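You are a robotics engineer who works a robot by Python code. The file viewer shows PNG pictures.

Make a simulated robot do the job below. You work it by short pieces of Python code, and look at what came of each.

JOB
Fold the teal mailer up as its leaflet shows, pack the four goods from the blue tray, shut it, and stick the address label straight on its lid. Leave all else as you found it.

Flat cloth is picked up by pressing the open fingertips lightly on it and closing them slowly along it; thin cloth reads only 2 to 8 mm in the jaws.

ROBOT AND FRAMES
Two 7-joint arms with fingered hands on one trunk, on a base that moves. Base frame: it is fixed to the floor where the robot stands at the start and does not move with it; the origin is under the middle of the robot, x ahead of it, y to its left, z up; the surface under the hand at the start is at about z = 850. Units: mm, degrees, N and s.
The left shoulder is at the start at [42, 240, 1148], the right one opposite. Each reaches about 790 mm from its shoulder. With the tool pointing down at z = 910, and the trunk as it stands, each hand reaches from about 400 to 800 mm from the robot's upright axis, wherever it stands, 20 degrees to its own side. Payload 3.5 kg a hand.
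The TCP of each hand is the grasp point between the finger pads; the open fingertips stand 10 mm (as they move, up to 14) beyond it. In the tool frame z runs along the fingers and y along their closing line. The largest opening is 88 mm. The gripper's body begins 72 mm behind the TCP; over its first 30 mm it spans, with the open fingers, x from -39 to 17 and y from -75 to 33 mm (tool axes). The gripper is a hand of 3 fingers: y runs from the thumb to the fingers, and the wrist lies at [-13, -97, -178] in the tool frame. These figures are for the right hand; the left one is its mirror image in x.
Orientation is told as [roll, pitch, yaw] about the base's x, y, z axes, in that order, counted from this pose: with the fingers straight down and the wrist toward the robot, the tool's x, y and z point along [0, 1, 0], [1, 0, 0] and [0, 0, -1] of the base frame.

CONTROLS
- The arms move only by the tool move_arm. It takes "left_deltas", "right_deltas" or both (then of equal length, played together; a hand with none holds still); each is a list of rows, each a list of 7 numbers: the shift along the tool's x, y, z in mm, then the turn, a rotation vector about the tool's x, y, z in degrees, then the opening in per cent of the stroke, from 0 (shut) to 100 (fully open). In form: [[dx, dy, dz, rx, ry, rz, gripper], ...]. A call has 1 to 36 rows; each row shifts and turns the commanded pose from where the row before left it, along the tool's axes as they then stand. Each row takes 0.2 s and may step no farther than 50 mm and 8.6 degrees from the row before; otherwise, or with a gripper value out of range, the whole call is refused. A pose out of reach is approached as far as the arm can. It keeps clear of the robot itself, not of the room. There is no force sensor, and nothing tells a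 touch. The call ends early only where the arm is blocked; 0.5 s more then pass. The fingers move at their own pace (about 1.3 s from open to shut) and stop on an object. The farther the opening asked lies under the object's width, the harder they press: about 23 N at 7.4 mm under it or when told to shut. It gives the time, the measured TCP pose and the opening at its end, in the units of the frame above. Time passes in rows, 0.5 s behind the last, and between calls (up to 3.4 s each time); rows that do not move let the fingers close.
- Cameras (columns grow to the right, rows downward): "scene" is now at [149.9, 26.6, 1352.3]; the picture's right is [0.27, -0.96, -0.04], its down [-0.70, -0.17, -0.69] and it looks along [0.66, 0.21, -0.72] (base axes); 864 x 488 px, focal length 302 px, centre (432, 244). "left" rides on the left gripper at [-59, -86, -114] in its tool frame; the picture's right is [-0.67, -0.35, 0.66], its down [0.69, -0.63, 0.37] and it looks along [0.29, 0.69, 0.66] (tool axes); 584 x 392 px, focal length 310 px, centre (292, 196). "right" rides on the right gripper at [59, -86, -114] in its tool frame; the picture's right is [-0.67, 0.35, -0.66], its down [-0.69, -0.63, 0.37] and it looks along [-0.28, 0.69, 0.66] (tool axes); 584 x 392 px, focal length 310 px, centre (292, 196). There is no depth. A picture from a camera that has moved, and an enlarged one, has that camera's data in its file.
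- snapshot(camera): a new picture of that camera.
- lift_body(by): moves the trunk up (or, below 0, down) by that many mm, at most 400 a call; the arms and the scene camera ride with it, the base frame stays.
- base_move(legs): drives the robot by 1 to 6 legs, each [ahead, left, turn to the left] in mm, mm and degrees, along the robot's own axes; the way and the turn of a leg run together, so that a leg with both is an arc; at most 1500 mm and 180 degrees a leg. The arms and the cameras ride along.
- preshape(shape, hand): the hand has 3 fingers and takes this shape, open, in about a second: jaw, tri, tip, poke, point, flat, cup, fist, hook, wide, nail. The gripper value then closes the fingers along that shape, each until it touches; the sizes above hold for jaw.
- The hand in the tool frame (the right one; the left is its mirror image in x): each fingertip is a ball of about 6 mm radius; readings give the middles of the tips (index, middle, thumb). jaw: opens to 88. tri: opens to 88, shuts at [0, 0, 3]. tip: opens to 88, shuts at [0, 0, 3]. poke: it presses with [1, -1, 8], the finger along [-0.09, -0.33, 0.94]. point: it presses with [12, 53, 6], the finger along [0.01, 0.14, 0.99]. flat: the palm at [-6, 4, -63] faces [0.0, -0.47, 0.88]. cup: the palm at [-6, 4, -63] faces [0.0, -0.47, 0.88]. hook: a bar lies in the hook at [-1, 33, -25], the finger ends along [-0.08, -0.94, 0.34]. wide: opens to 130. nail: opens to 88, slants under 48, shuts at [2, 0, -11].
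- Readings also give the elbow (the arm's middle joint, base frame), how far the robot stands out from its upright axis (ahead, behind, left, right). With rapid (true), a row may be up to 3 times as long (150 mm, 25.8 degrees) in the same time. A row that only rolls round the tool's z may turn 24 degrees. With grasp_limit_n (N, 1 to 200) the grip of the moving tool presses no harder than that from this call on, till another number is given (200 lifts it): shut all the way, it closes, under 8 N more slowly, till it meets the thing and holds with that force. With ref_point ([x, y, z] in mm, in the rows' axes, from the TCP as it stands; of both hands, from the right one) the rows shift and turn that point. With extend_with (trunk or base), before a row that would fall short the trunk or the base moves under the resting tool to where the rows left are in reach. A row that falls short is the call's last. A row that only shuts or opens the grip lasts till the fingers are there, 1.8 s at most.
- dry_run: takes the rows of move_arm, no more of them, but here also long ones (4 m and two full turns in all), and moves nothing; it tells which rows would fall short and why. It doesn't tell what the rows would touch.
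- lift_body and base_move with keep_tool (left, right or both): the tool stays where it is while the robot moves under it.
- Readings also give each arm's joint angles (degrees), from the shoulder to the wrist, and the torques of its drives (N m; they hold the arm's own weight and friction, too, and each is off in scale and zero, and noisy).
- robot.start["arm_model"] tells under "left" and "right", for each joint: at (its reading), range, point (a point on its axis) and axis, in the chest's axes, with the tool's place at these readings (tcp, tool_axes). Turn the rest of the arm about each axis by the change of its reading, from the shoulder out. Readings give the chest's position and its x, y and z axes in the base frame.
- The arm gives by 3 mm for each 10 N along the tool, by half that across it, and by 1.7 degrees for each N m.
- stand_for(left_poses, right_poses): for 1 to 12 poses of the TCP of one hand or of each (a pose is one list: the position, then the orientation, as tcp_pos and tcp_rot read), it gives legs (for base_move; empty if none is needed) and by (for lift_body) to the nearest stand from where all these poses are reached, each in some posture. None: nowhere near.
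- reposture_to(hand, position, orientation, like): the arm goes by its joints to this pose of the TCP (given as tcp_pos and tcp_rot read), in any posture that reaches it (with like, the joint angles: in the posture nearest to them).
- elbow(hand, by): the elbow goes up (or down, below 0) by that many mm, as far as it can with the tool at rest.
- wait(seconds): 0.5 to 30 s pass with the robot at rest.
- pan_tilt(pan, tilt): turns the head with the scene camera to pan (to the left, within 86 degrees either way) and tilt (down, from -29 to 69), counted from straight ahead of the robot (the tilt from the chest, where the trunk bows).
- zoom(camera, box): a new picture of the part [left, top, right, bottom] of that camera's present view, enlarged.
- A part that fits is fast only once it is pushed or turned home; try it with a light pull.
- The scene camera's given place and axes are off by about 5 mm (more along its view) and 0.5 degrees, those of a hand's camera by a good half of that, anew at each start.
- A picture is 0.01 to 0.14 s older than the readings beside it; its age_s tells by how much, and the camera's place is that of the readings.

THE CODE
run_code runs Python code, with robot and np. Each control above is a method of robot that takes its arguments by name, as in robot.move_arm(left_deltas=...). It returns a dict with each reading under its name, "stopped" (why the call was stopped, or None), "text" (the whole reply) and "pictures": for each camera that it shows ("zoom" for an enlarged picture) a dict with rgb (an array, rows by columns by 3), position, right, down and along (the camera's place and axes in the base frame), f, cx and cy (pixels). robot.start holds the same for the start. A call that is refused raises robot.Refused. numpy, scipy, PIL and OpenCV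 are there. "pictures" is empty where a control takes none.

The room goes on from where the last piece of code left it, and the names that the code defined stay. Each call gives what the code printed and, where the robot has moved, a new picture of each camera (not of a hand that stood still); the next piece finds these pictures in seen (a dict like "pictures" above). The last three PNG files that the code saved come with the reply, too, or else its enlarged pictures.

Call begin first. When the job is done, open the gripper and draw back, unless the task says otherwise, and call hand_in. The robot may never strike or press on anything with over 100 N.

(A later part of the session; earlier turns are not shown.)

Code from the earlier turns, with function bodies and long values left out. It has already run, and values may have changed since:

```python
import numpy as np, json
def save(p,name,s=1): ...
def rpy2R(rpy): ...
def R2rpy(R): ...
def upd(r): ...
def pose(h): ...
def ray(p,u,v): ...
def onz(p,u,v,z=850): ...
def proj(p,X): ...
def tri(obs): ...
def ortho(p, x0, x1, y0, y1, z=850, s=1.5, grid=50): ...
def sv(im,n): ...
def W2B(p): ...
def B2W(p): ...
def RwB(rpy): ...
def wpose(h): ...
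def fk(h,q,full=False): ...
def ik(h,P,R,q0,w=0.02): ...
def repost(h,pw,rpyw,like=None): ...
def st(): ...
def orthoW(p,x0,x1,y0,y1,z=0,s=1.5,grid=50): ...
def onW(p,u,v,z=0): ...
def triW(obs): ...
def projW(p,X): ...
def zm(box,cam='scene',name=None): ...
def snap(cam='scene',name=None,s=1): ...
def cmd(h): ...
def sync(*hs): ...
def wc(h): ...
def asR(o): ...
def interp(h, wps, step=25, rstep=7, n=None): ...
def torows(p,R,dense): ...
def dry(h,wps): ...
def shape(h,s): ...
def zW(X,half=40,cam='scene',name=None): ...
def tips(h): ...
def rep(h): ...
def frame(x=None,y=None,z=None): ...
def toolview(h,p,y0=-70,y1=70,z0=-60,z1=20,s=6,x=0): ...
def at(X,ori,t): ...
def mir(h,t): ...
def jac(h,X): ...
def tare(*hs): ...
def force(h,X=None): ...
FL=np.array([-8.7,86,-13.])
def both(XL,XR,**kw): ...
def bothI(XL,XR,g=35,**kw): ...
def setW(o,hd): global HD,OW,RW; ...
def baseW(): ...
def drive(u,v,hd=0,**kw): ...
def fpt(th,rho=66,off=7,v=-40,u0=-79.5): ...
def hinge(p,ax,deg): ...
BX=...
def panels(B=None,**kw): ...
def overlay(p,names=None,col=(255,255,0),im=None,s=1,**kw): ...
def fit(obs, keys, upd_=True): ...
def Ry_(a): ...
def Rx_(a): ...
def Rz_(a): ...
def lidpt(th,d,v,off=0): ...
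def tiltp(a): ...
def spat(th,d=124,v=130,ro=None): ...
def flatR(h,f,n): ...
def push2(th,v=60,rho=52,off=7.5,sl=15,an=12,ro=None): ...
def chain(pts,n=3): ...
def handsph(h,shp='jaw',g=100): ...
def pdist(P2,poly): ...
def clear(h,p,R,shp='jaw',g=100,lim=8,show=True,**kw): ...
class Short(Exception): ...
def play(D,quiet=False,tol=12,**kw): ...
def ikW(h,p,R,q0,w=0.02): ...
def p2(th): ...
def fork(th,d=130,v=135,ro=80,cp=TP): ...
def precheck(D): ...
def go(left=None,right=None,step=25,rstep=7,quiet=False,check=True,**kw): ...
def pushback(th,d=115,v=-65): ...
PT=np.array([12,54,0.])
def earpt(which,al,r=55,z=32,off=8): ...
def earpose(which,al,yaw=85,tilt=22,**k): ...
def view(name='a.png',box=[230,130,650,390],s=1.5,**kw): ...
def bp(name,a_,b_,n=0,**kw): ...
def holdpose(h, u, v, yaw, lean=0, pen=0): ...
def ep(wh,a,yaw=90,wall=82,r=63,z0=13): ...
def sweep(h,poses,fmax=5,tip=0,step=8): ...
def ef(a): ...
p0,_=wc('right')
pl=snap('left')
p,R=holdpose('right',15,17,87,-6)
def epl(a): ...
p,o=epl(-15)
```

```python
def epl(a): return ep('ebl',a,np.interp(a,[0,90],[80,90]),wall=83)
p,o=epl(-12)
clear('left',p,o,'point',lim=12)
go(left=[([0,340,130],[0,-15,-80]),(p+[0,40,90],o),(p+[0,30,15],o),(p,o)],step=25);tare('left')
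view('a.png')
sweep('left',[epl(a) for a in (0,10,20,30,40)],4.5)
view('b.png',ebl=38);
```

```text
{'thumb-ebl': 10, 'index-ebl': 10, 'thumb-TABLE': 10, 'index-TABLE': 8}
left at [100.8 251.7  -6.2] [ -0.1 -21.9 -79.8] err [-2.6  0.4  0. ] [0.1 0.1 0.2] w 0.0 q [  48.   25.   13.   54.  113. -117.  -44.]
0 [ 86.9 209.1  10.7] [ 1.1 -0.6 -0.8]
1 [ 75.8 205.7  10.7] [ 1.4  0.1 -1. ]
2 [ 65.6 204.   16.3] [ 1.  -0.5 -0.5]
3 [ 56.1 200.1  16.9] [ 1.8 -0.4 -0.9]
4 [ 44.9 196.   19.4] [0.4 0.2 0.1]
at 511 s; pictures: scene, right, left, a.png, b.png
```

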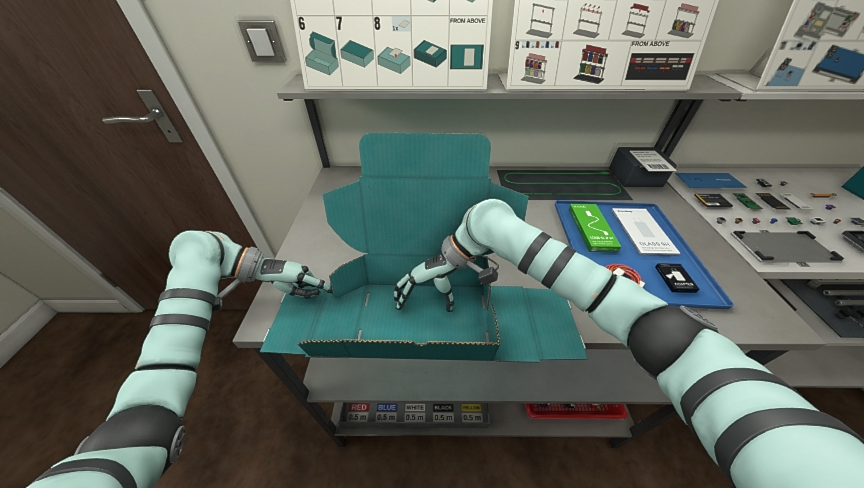

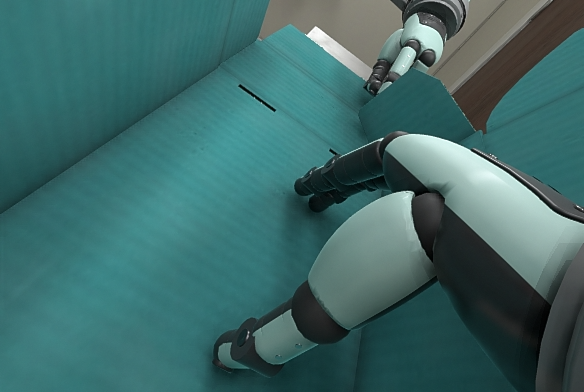

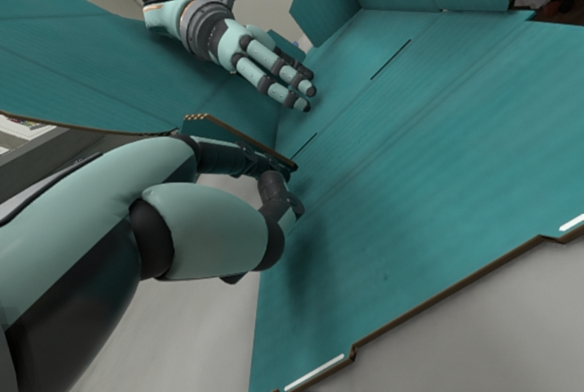

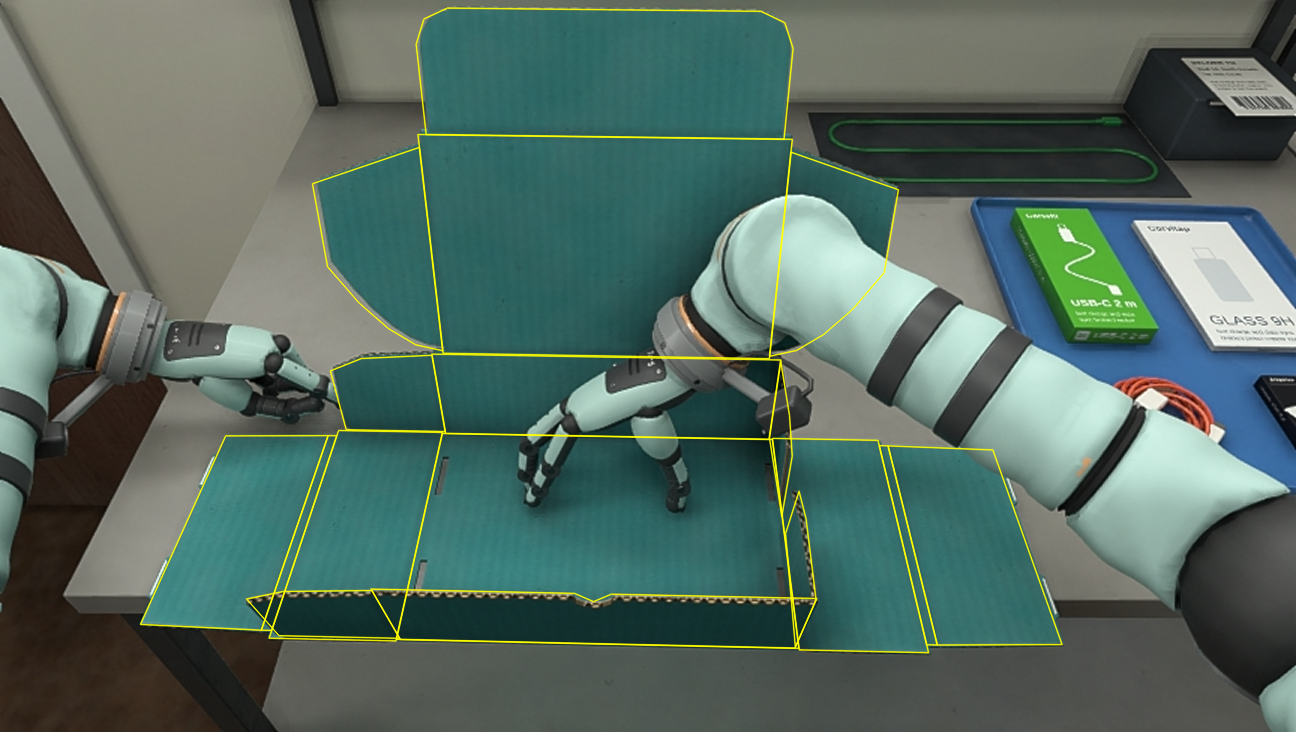

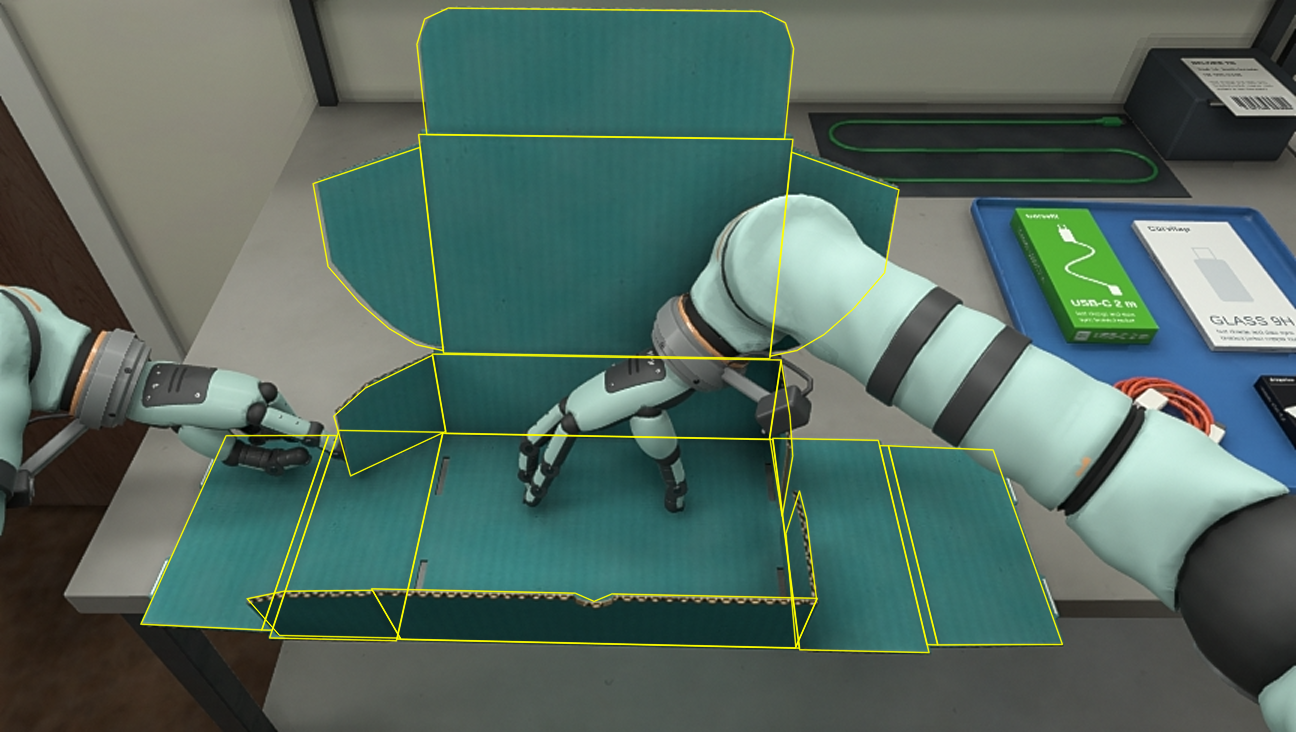

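```python
ok=sweep('left',[epl(a) for a in (55,70,85,100,112,122,130)],5.5)
go(left=[epl(a) for a in np.arange(118,59,-12)],step=14,quiet=True)
view('a.png',ebl=90)
BX.update(ebl=90)
def efl(a): return ep('efl',a,86,wall=85,z0=13)
p,o=efl(-15)
p0,_=wc('left')
go(left=[(p0+[0,75,35],None),(p+[0,55,35],o),(p+[0,30,5],o),(p,o)],step=25);tare('left')
sweep('left',[efl(a) for a in (0,8,16,25,35,45)],4.5)
view('b.png',efl=43);
```

```text
0 [ 33.1 183.4  19.7] [ 0.7  0.6 -0.2]
1 [ 23.6 170.5  20.8] [ 1.1  0.1 -0.7]
2 [ 16.9 154.8  21.3] [ 0.5 -0.4 -0.8]
3 [ 14.1 141.1  20.2] [ 0.1  0.7 -0.7]
4 [ 16.4 126.5  22.8] [-0.7  1.1  0.4]
5 [ 20.4 116.9  20.5] [-1.2  1.9  0.8]
6 [ 25.4 108.   19.7] [-1.3  2.7  0.8]
left at [-96.5 253.9  -6. ] [ -0.1 -22.  -86.3] err [0.6 0.5 0.2] [-0.   0.1 -0.3] w 80.7 q [  12.   29.   13.  105.  133. -123.  -26.]
0 [-87.2 209.5  14.1] [-2.   0.9  0.9]
1 [-79.4 209.   13.2] [-2.5  0.6  0.4]
2 [-70.8 209.3  13.9] [-1.  -0.8 -0.3]
3 [-63.2 206.1  15.3] [-3.3  0.5  0.5]
4 [-53.5 201.9  15.6] [-3.2  1.5  0.1]
5 [-44.4 196.3  18.4] [-2.7  0.9  0.2]
at 534 s; pictures: scene, left, a.png, b.png
```

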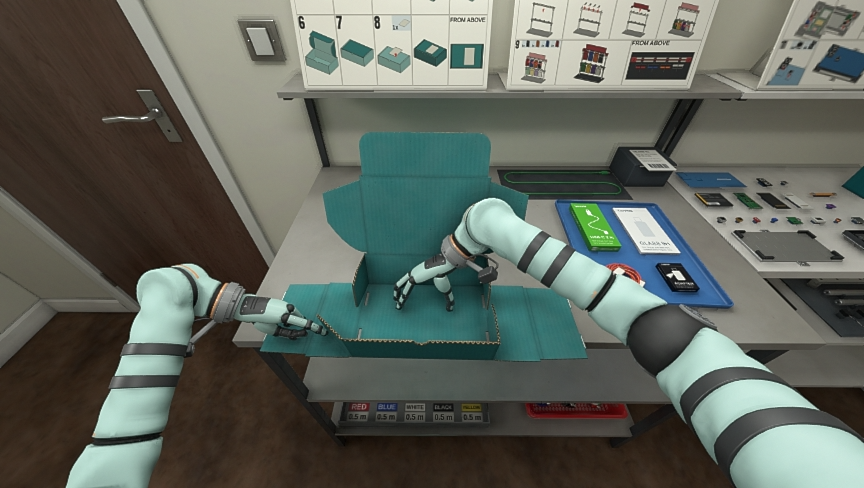

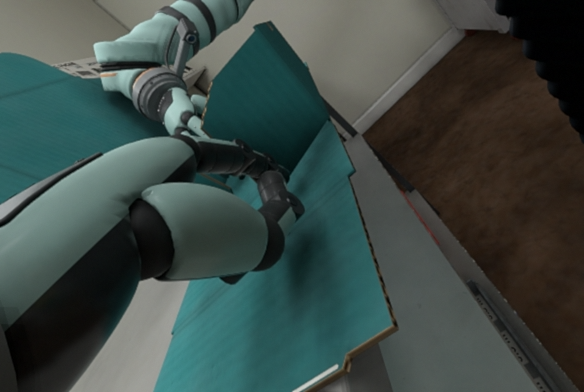

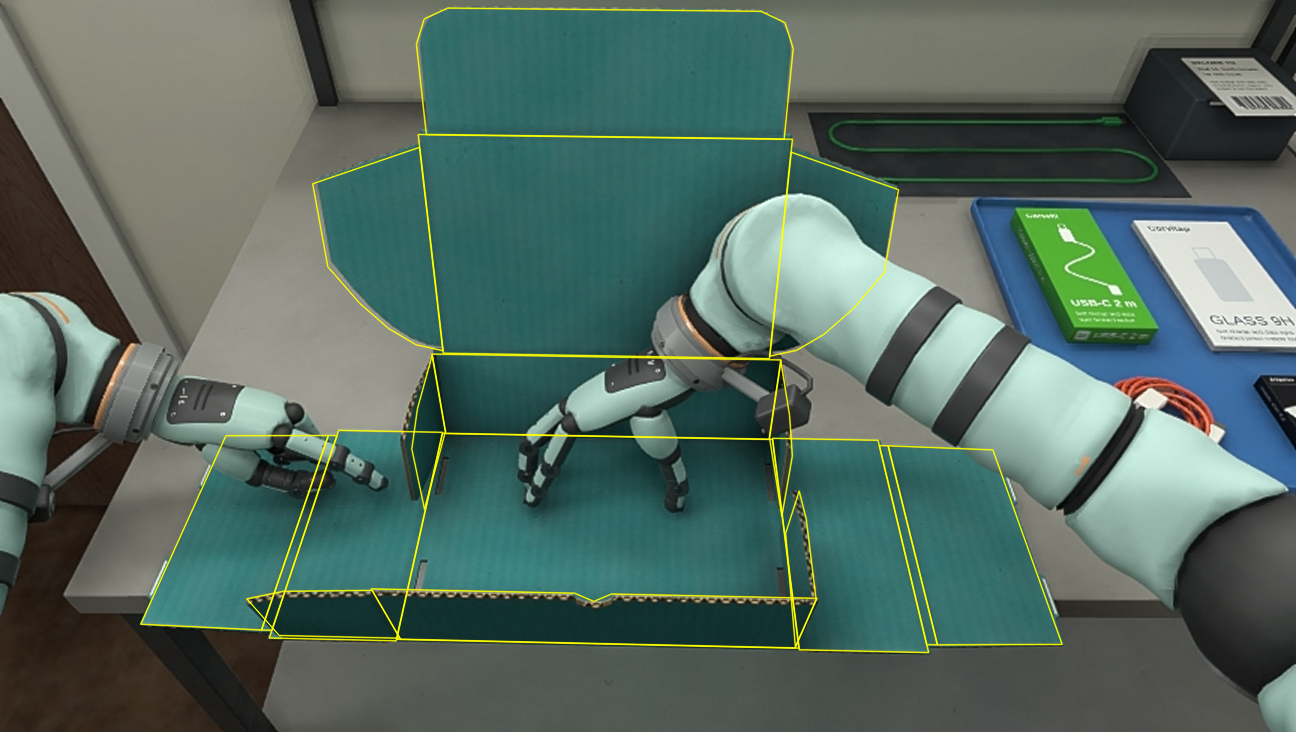

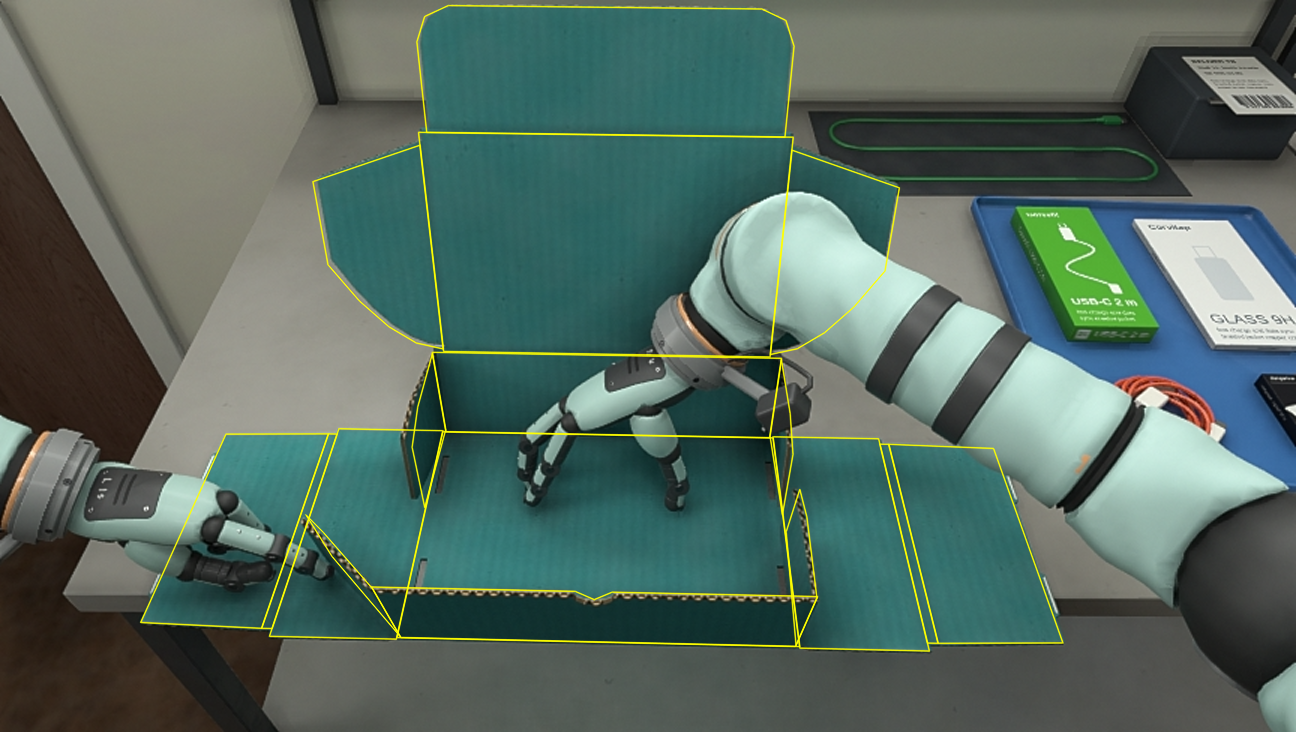

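```python
ok=sweep('left',[efl(a) for a in (58,72,86,100,112,122,130)],6)
go(left=[efl(a) for a in np.arange(118,59,-12)],step=14,quiet=True)
view('a.png',efl=90,ebl=83)
go(left=[epl(60)],step=14,quiet=True);tare('left')
go(left=[epl(a) for a in (70,85,100,112,122,130,138)],step=12,quiet=True);print(force('left',tips('left')[0]))
go(left=[epl(a) for a in np.arange(126,59,-12)],step=14,quiet=True)
view('b.png',ebl=90,efl=90);
```

```text
0 [-31.7 186.1  17.7] [-2.8  1.6  0.7]
1 [-25.  173.6  17.9] [-2.5  2.1  0.6]
2 [-19.1 158.3  18. ] [-2.6  3.6  1.5]
3 [-18.9 140.5  19.4] [-1.   3.   0.6]
4 [-22.2 130.2  17.8] [-0.9  3.   1.6]
5 [-25.1 119.5  19.6] [-1.3  4.8  1.7]
6 [-30.6 111.1  18.4] [-0.4  4.2  1.4]
[-1.1  2.9  0.9]
at 552 s; pictures: scene, left, a.png, b.png
```

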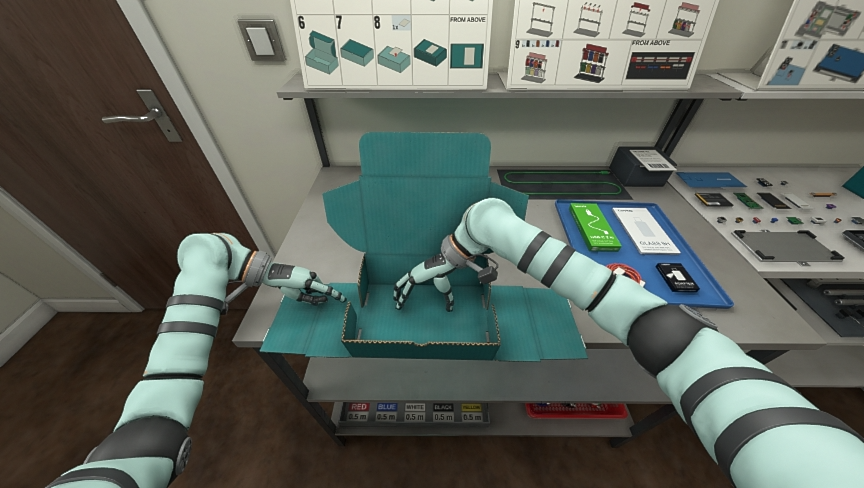

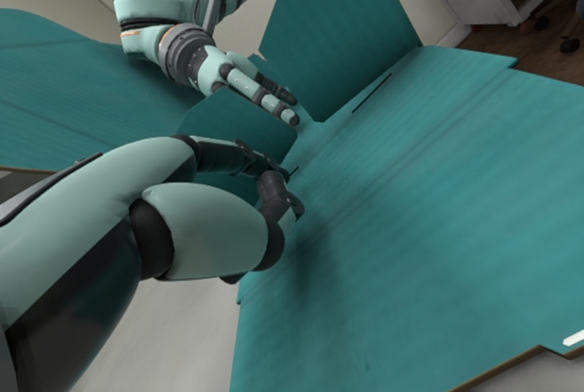

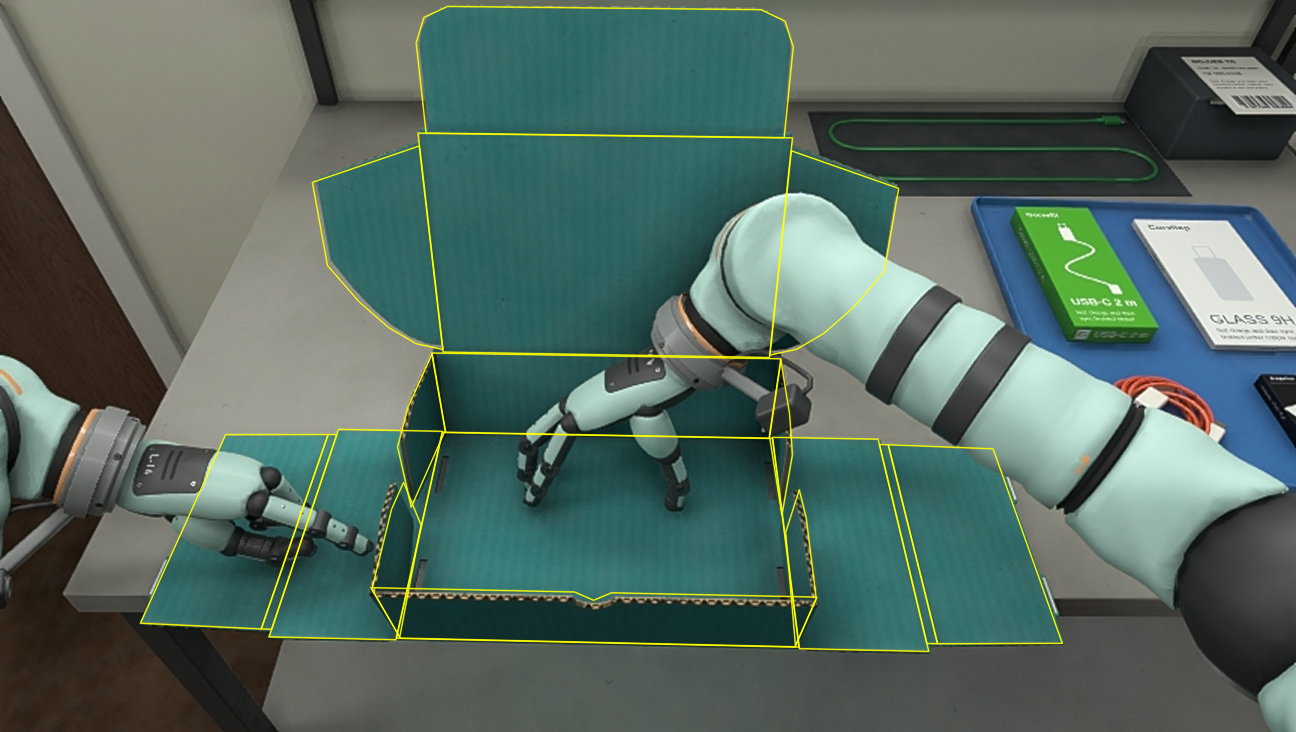

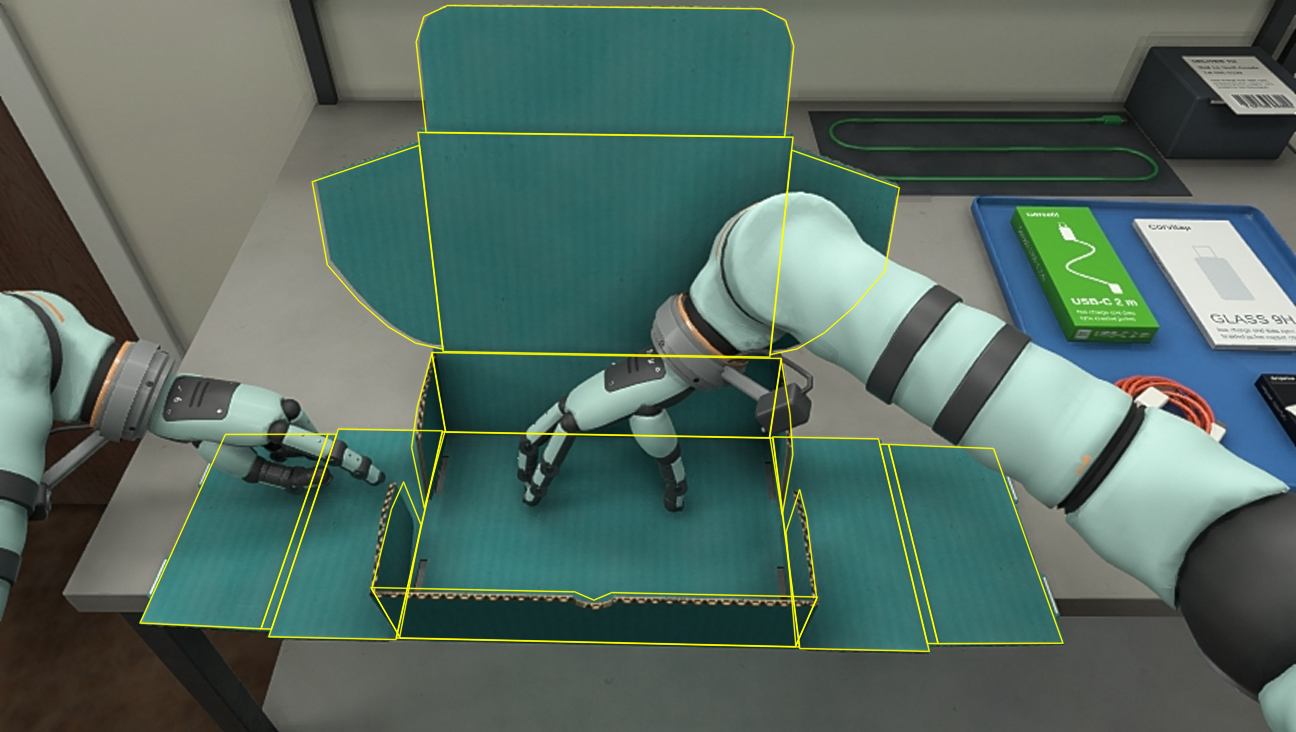

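```python
BX.update(ebl=92,f=82)
def efl(a): return ep('efl',a,86,wall=82,z0=13)
go(left=[efl(60)],step=14,quiet=True)
go(left=[efl(a) for a in (70,85,100,112,122,130,137)],step=12,quiet=True)
go(left=[efl(a) for a in np.arange(126,59,-12)],step=14,quiet=True)
o=[0,-22,-80]
def fw(th,v=100,rho=58): 
    X=bp('f',-80-rho,v,-8.5,f=th);return (at(X,o,mir('left',PT)),o)
clear('left',*fw(92),'point',f=92,efl=90)
p0,_=wc('left');p1,_=fw(65)
go(left=[(p0+[0,40,20],None),(p1+[0,110,0],o),(p1,o)],step=20);tare('left')
sweep('left',[fw(a) for a in (80,86,90,93,96)],5)
view('a.png',efl=90,f=91)
go(left=[fw(65)],step=10,quiet=True)
view('b.png',efl=90,f=86);
```

```text
{'index-f': 2, 'index-efl': 4}
left at [-112.2  174.5   29.1] [  0.2 -22.1 -80.5] err [-0.5  0.1 -0.6] [-0.1 -0.2 -0.4] w 80.6 q [  11.   20.    9.  122.  119. -117.  -12.]
0 [-102.3  125.1   56.1] [-0.7  0.1  0.4]
1 [-96.4 125.2  57.3] [-0.6  0.   0.2]
2 [-91.6 126.   57.4] [-0.9  0.4  0.3]
3 [-89.1 125.   57.3] [-1.1  0.7  0.5]
4 [-84.9 124.7  57.4] [-1.6 -0.3  0.1]
at 573 s; pictures: scene, left, a.png, b.png
```

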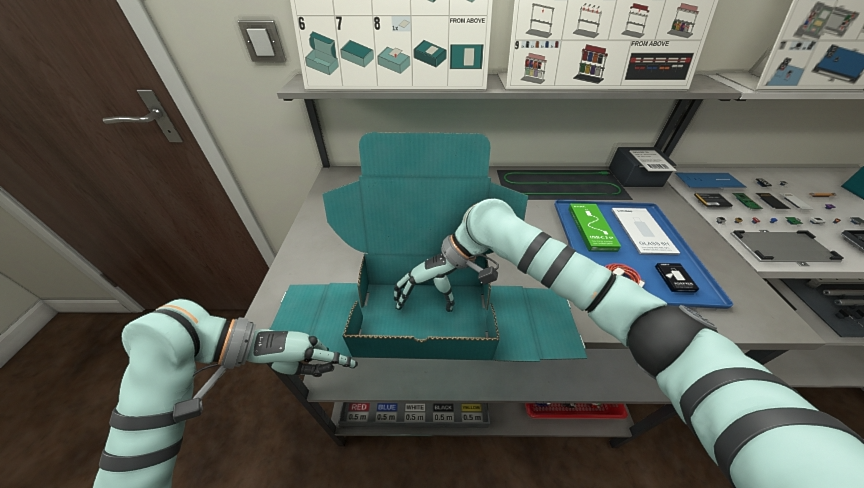

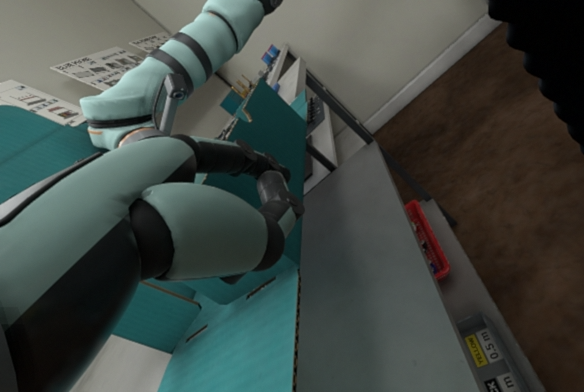

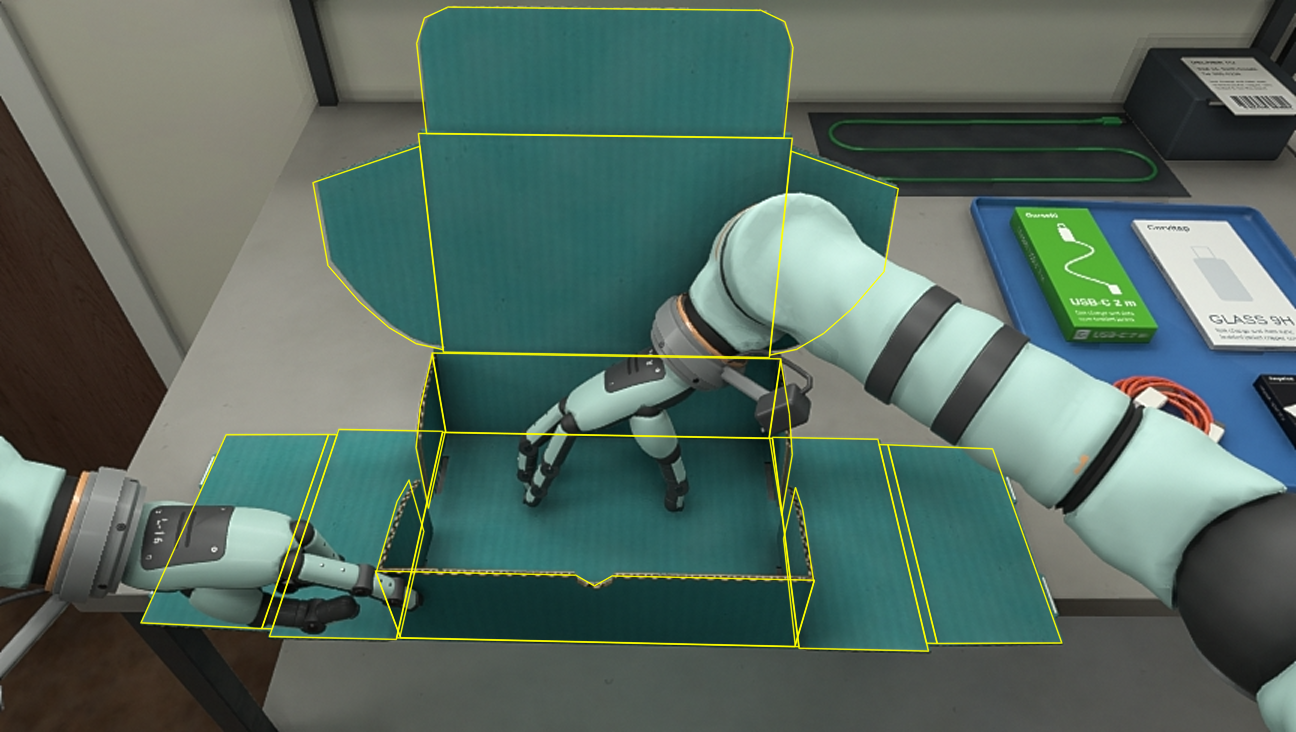

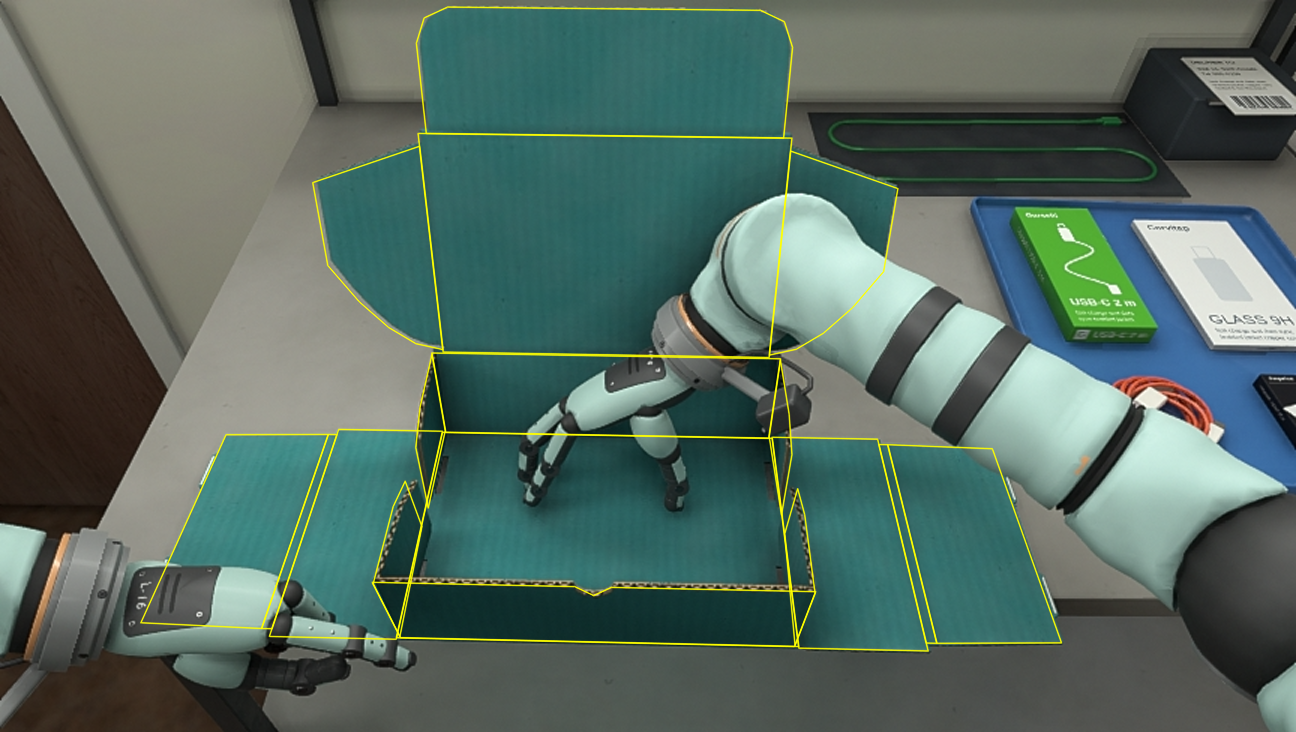

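```python
BX.update(efl=95,f=88,b=89,lid=-4.5)
go(right=[holdpose('right',15,17,87,a,5) for a in np.arange(12,-1,-3)],quiet=True)
go(right=[holdpose('right',15,17,87,0,-10),holdpose('right',-5,-25,88,0,-10)],step=15,quiet=True);tare('right')
go(right=[holdpose('right',-5,-25,88,0,6)],step=4);print(force('right'));st()
p0,_=wc('left');go(left=[(p0+[-20,130,40],None),([-130,380,90],[0,-15,-62])],step=25)
shape('left','flat')
def sidept(c,s,t,i,r,u=0,off=8):
    sg=1 if c=='l' else -1
    return bp('i'+c,u,sg*(208.5+r),-off,**{'s'+c:s,'t'+c:t,'i'+c:i})
def liftpose(c,s,u,r=56,off=8,yaw=62,pitch=-18):
    h='left' if c=='l' else 'right';t=min(14,max(0,s)*0.5);o=[0,pitch,-yaw if c=='l' else yaw]
    return (at(sidept(c,s,t,t,r,u,off),o,mir(h,FL)),o),{'s'+c:s,'t'+c:t,'i'+c:t}
for s,u,off in ((0,-66,13),(8,-66,8),(15,-60,8),(25,-35,8),(50,-10,8),(70,0,8),(90,0,8)):
    (p,o),kw=liftpose('l',s,u,off=off);print(s,p+asR(o)@mir('left',FL),end=' ');clear('left',p,o,'flat',**kw)
view('a.png');
```

```text
right at [ -4.3 -25.8  10.9] [-0.3 -1.5 88. ] err [ 0.7 -0.8  5.3] [ 0.6 -0.3 -0. ] w 87.1 q [ 56.  37. -47.  96. 102. -79. -11.]
[ 0.2 -0.1 10.3]
left W [-110.2  174.9   25.7] [  0.  -22.  -79.8] w 0.0 point q [  11.   21.    9.  122.  119. -117.  -13.] elb [-376.  354.   17.]
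right W [ -4.3 -25.8  10.9] [-0.3 -1.5 88. ] w 87.1 jaw q [ 56.  37. -47.  96. 102. -79. -11.] elb [-170. -356.  152.]
t 580.6 stopped None chest [-462.1    3.4  298.6]
left at [-130.3  380.9   88.6] [ -0.  -15.1 -62. ] err [-0.3  0.9 -1.4] [-0.1 -0.  -0. ] w 0.0 q [   1.   44.   35.  115.  138. -118.  -10.]
0 [-65.5 286.6 -12. ] {'index-il': 8, 'middle-il': -5}
8 [-65.5 285.7  21. ] {'index-il': 5, 'middle-il': -4}
15 [-59.6 279.8  44.9] {'index-il': -1, 'middle-il': 0}
25 [-34.9 263.5  75.9] {'index-il': -3, 'middle-il': 1}
50 [-10.8 217.3 120.1] {'index-il': -2, 'middle-il': 1}
70 [ -1.7 172.  137.8] {'index-il': -1, 'middle-il': 1}
90 [ -2.6 123.6 139. ] {'index-il': 1, 'middle-il': 1}
at 585 s; pictures: scene, right, left, a.png
```

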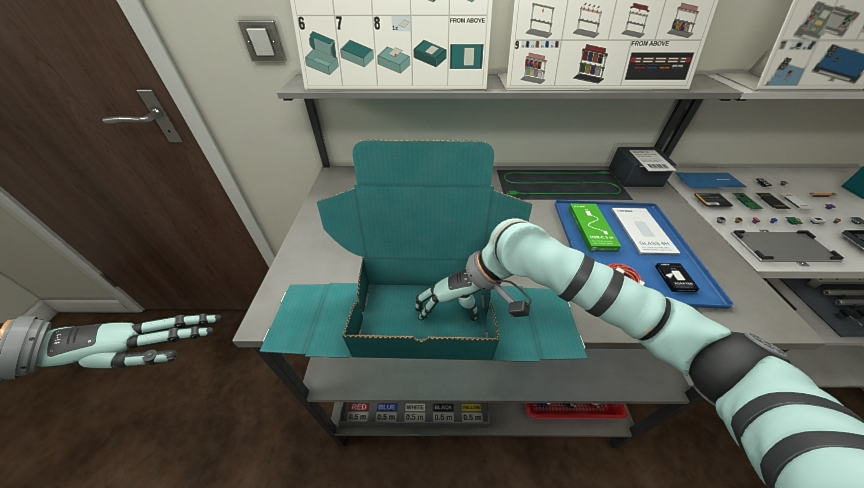

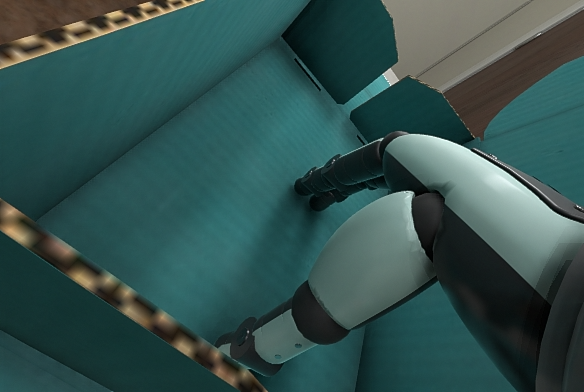

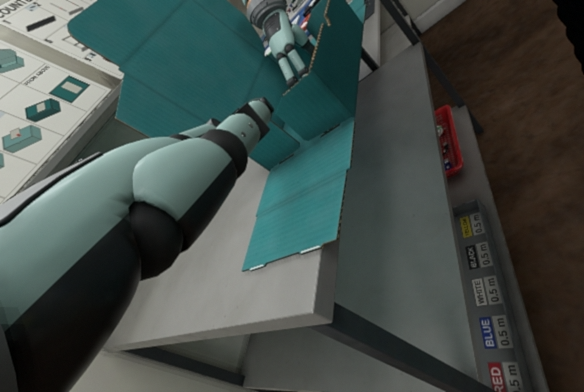

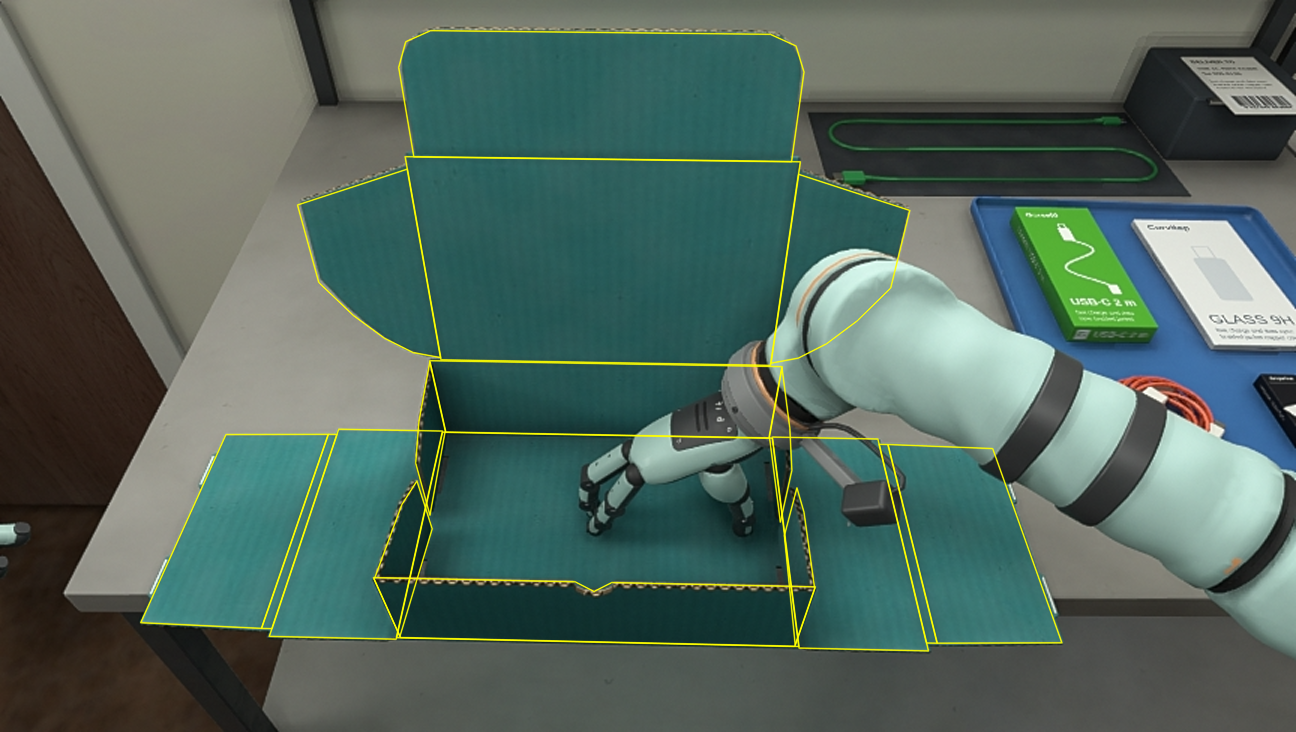

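```python
pl=seen['left'];print(onW(pl,312,313),onW(pl,324,250),onW(seen['scene'],233,342),onW(pl,340,241,2),bp('il',-74,285))
(p,o),kw=liftpose('l',0,-67,off=22)
go(left=[(p+[-30,50,40],o),(p+[-30,40,0],o),(p+[-18,10,0],o)],step=20);tare('left')
go(left=[(p,o)],step=6);print(tips('left'),force('left',tips('left')[1]))
pl=snap('left');sv(overlay(pl,s=2),'a.png')
```

```text
[-49.1 369.8   0. ] [-54.5 313.2   0. ] [-55.6 363.2   0. ] [-75.  311.3   2. ] [-73.1 307.3   1. ]
left at [-128.1  358.6  -62.3] [ -0.  -17.7 -62.2] err [ 0.6 -2.6 -2.4] [ 0.3  0.1 -0.2] w 80.6 q [   1.   20.   33.  104.  120. -122.  -32.]
left at [-109.9  350.4  -62.5] [  0.  -17.8 -62.2] err [ 0.8 -0.8 -2.6] [ 0.2  0.1 -0.2] w 80.6 q [   4.   19.   33.  102.  118. -123.  -31.]
[[ -86.2  282.4  -17.8]
 [ -64.9  284.1  -19.7]
 [-123.   305.6   -9.9]] [-1.2  0.9  1.2]
at 592 s; pictures: scene, left, a.png
```

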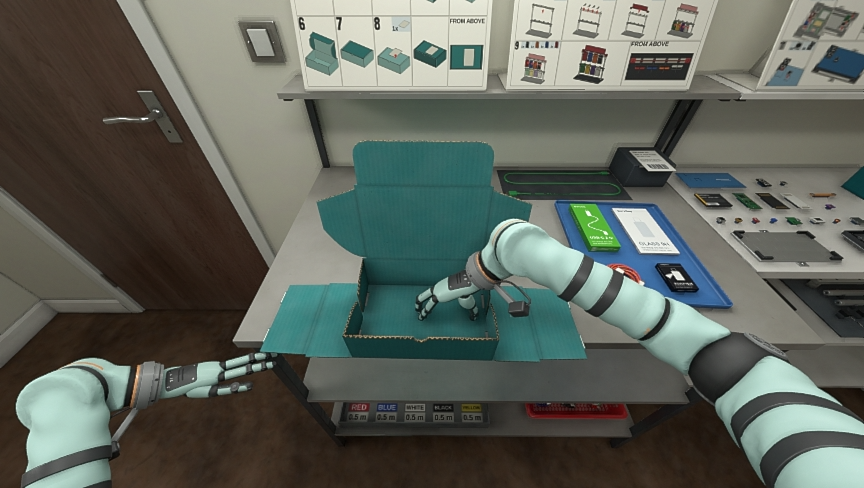

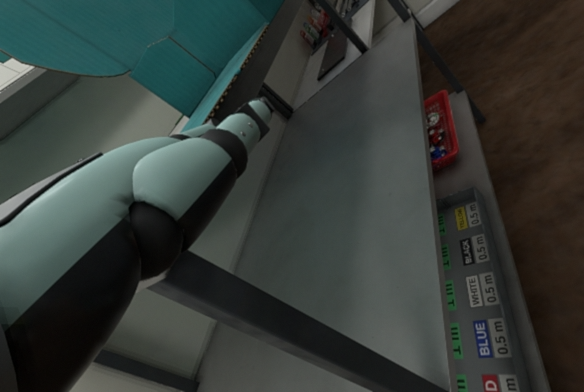

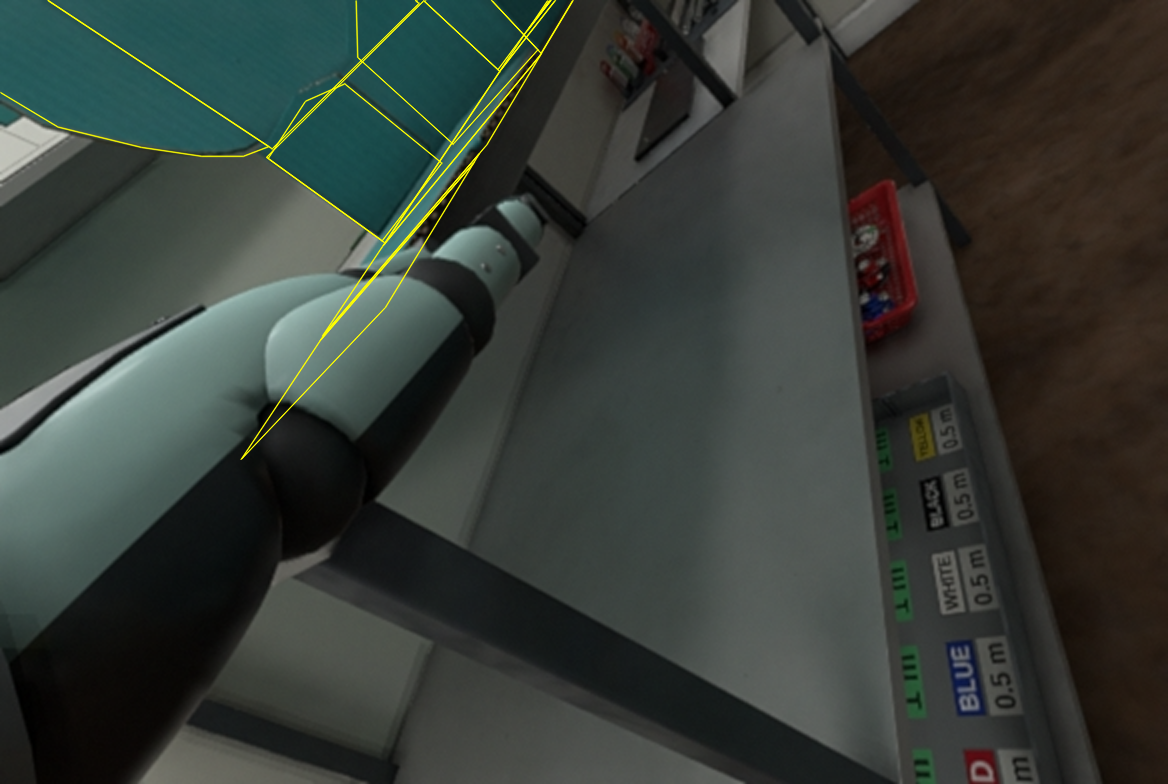

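```python
sweep('left',[liftpose('l',s,u,off=off)[0] for s,u,off in ((0,-67,10),(4,-67,9),(9,-66,9),(15,-60,9),(22,-42,9),(30,-25,9))],5,tip=1)
view('a.png',**liftpose('l',30,0)[1]);st()
```

```text
0 [-66.1 285.2  -6.8] [ 0.   0.3 -0. ]
1 [-66.6 285.3   7.6] [ 0.4 -0.8 -0.6]
2 [-65.3 283.7  24. ] [-0.4 -0.7 -1. ]
3 [-57.  277.7  49.1] [-0.3 -0.6 -0.9]
4 [-40.8 268.   70.9] [-0.2 -0.8 -1.2]
5 [-22.2 252.7  91. ] [ 0.6 -1.5 -1.7]
left W [-67.7 319.1  47.8] [  0.  -17.8 -62.1] w 80.7 flat q [  12.   31.   26.  112.  122. -118.  -10.] elb [-371.  408.   46.]
right W [ -5.9 -25.4  11. ] [-0.5 -1.5 88.1] w 78.1 jaw q [ 56.  37. -47.  96. 102. -79. -10.] elb [-169. -355.  154.]
t 601.4 stopped None chest [-461.8    4.   299. ]
at 602 s; pictures: scene, left, a.png
```

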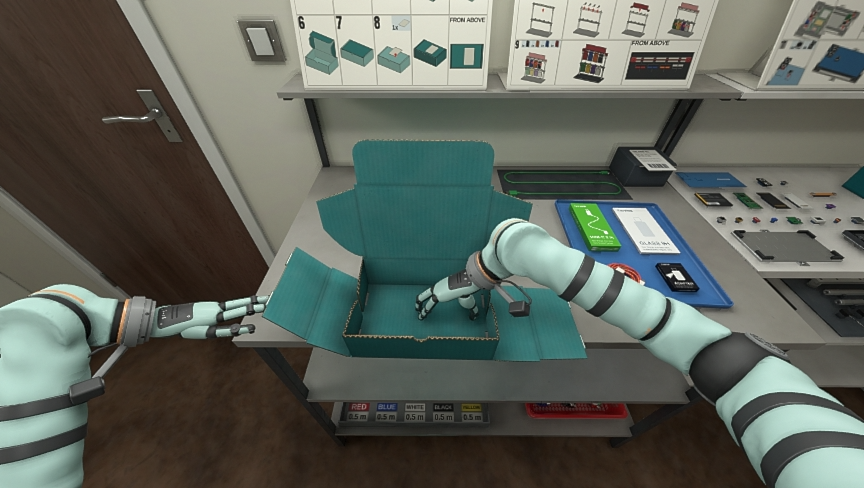

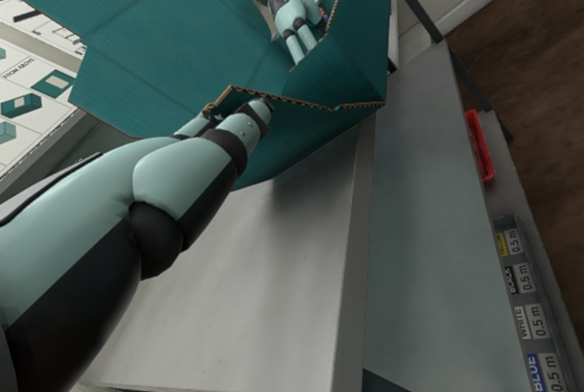

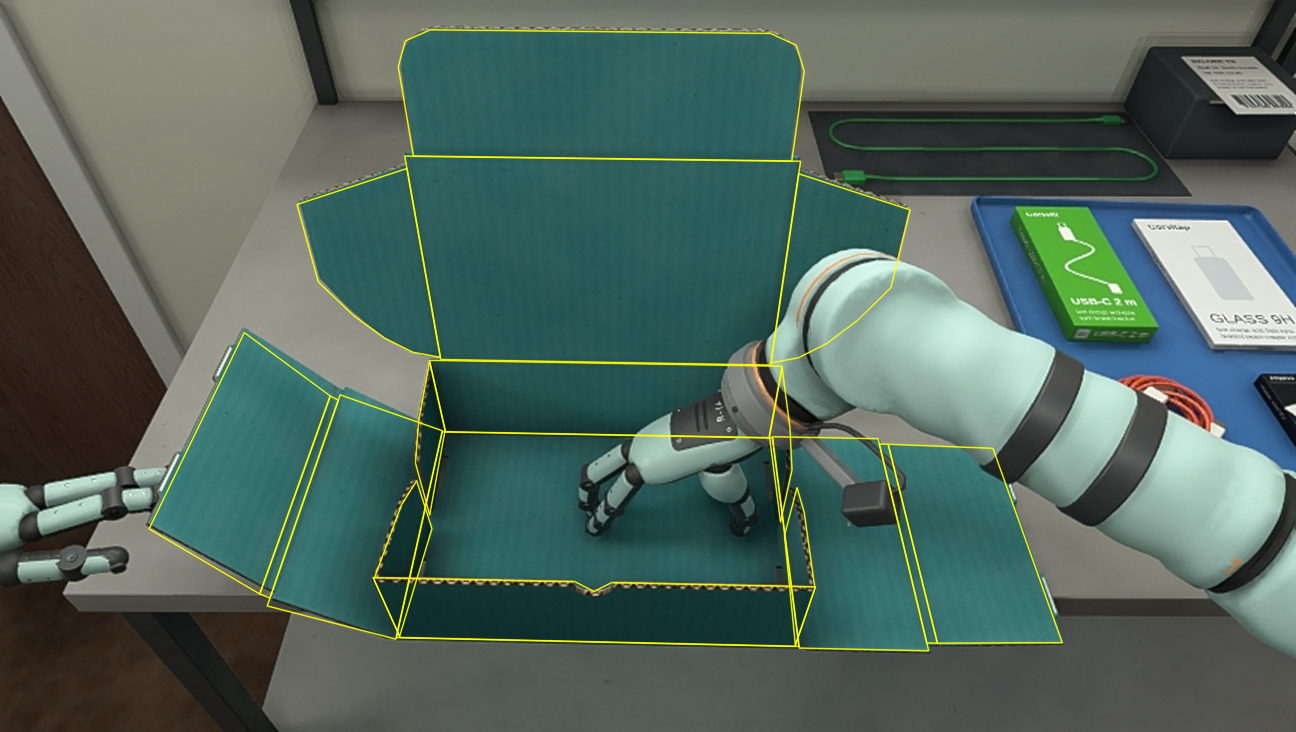

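```python
sweep('left',[liftpose('l',s,u,yaw=y)[0] for s,u,y in ((42,-12,62),(54,-5,62),(66,0,62),(78,0,62),(88,0,62))],5,tip=1)
view('a.png',**liftpose('l',88,0)[1]);st()
pr=snap('right');sv(overlay(pr,s=2,**liftpose('l',88,0)[1]),'b.png')
```

```text
0 [-12.6 232.2 113. ] [-1.1 -0.5 -1.2]
1 [ -5.7 206.4 128.7] [-1.3 -0.2 -1.2]
2 [ -1.1 180.8 139.4] [-1.4  0.4 -0.9]
3 [ -1.2 151.8 143.8] [-1.6  0.5 -0.2]
4 [ -2.4 127.4 144.8] [-3.1  2.3 -0.2]
left W [-47.8 194.3 100.4] [ -0.1 -18.1 -62. ] w 0.0 flat q [  23.   26.   10.  124.  108. -113.    9.] elb [-311.  370.   42.]
right W [ -4.1 -25.4  10.4] [-0.4 -1.3 88.1] w 77.5 jaw q [ 56.  37. -47.  96. 102. -79. -10.] elb [-169. -353.  152.]
t 611.9 stopped None chest [-461.9    3.6  298.9]
at 613 s; pictures: scene, left, a.png, b.png
```

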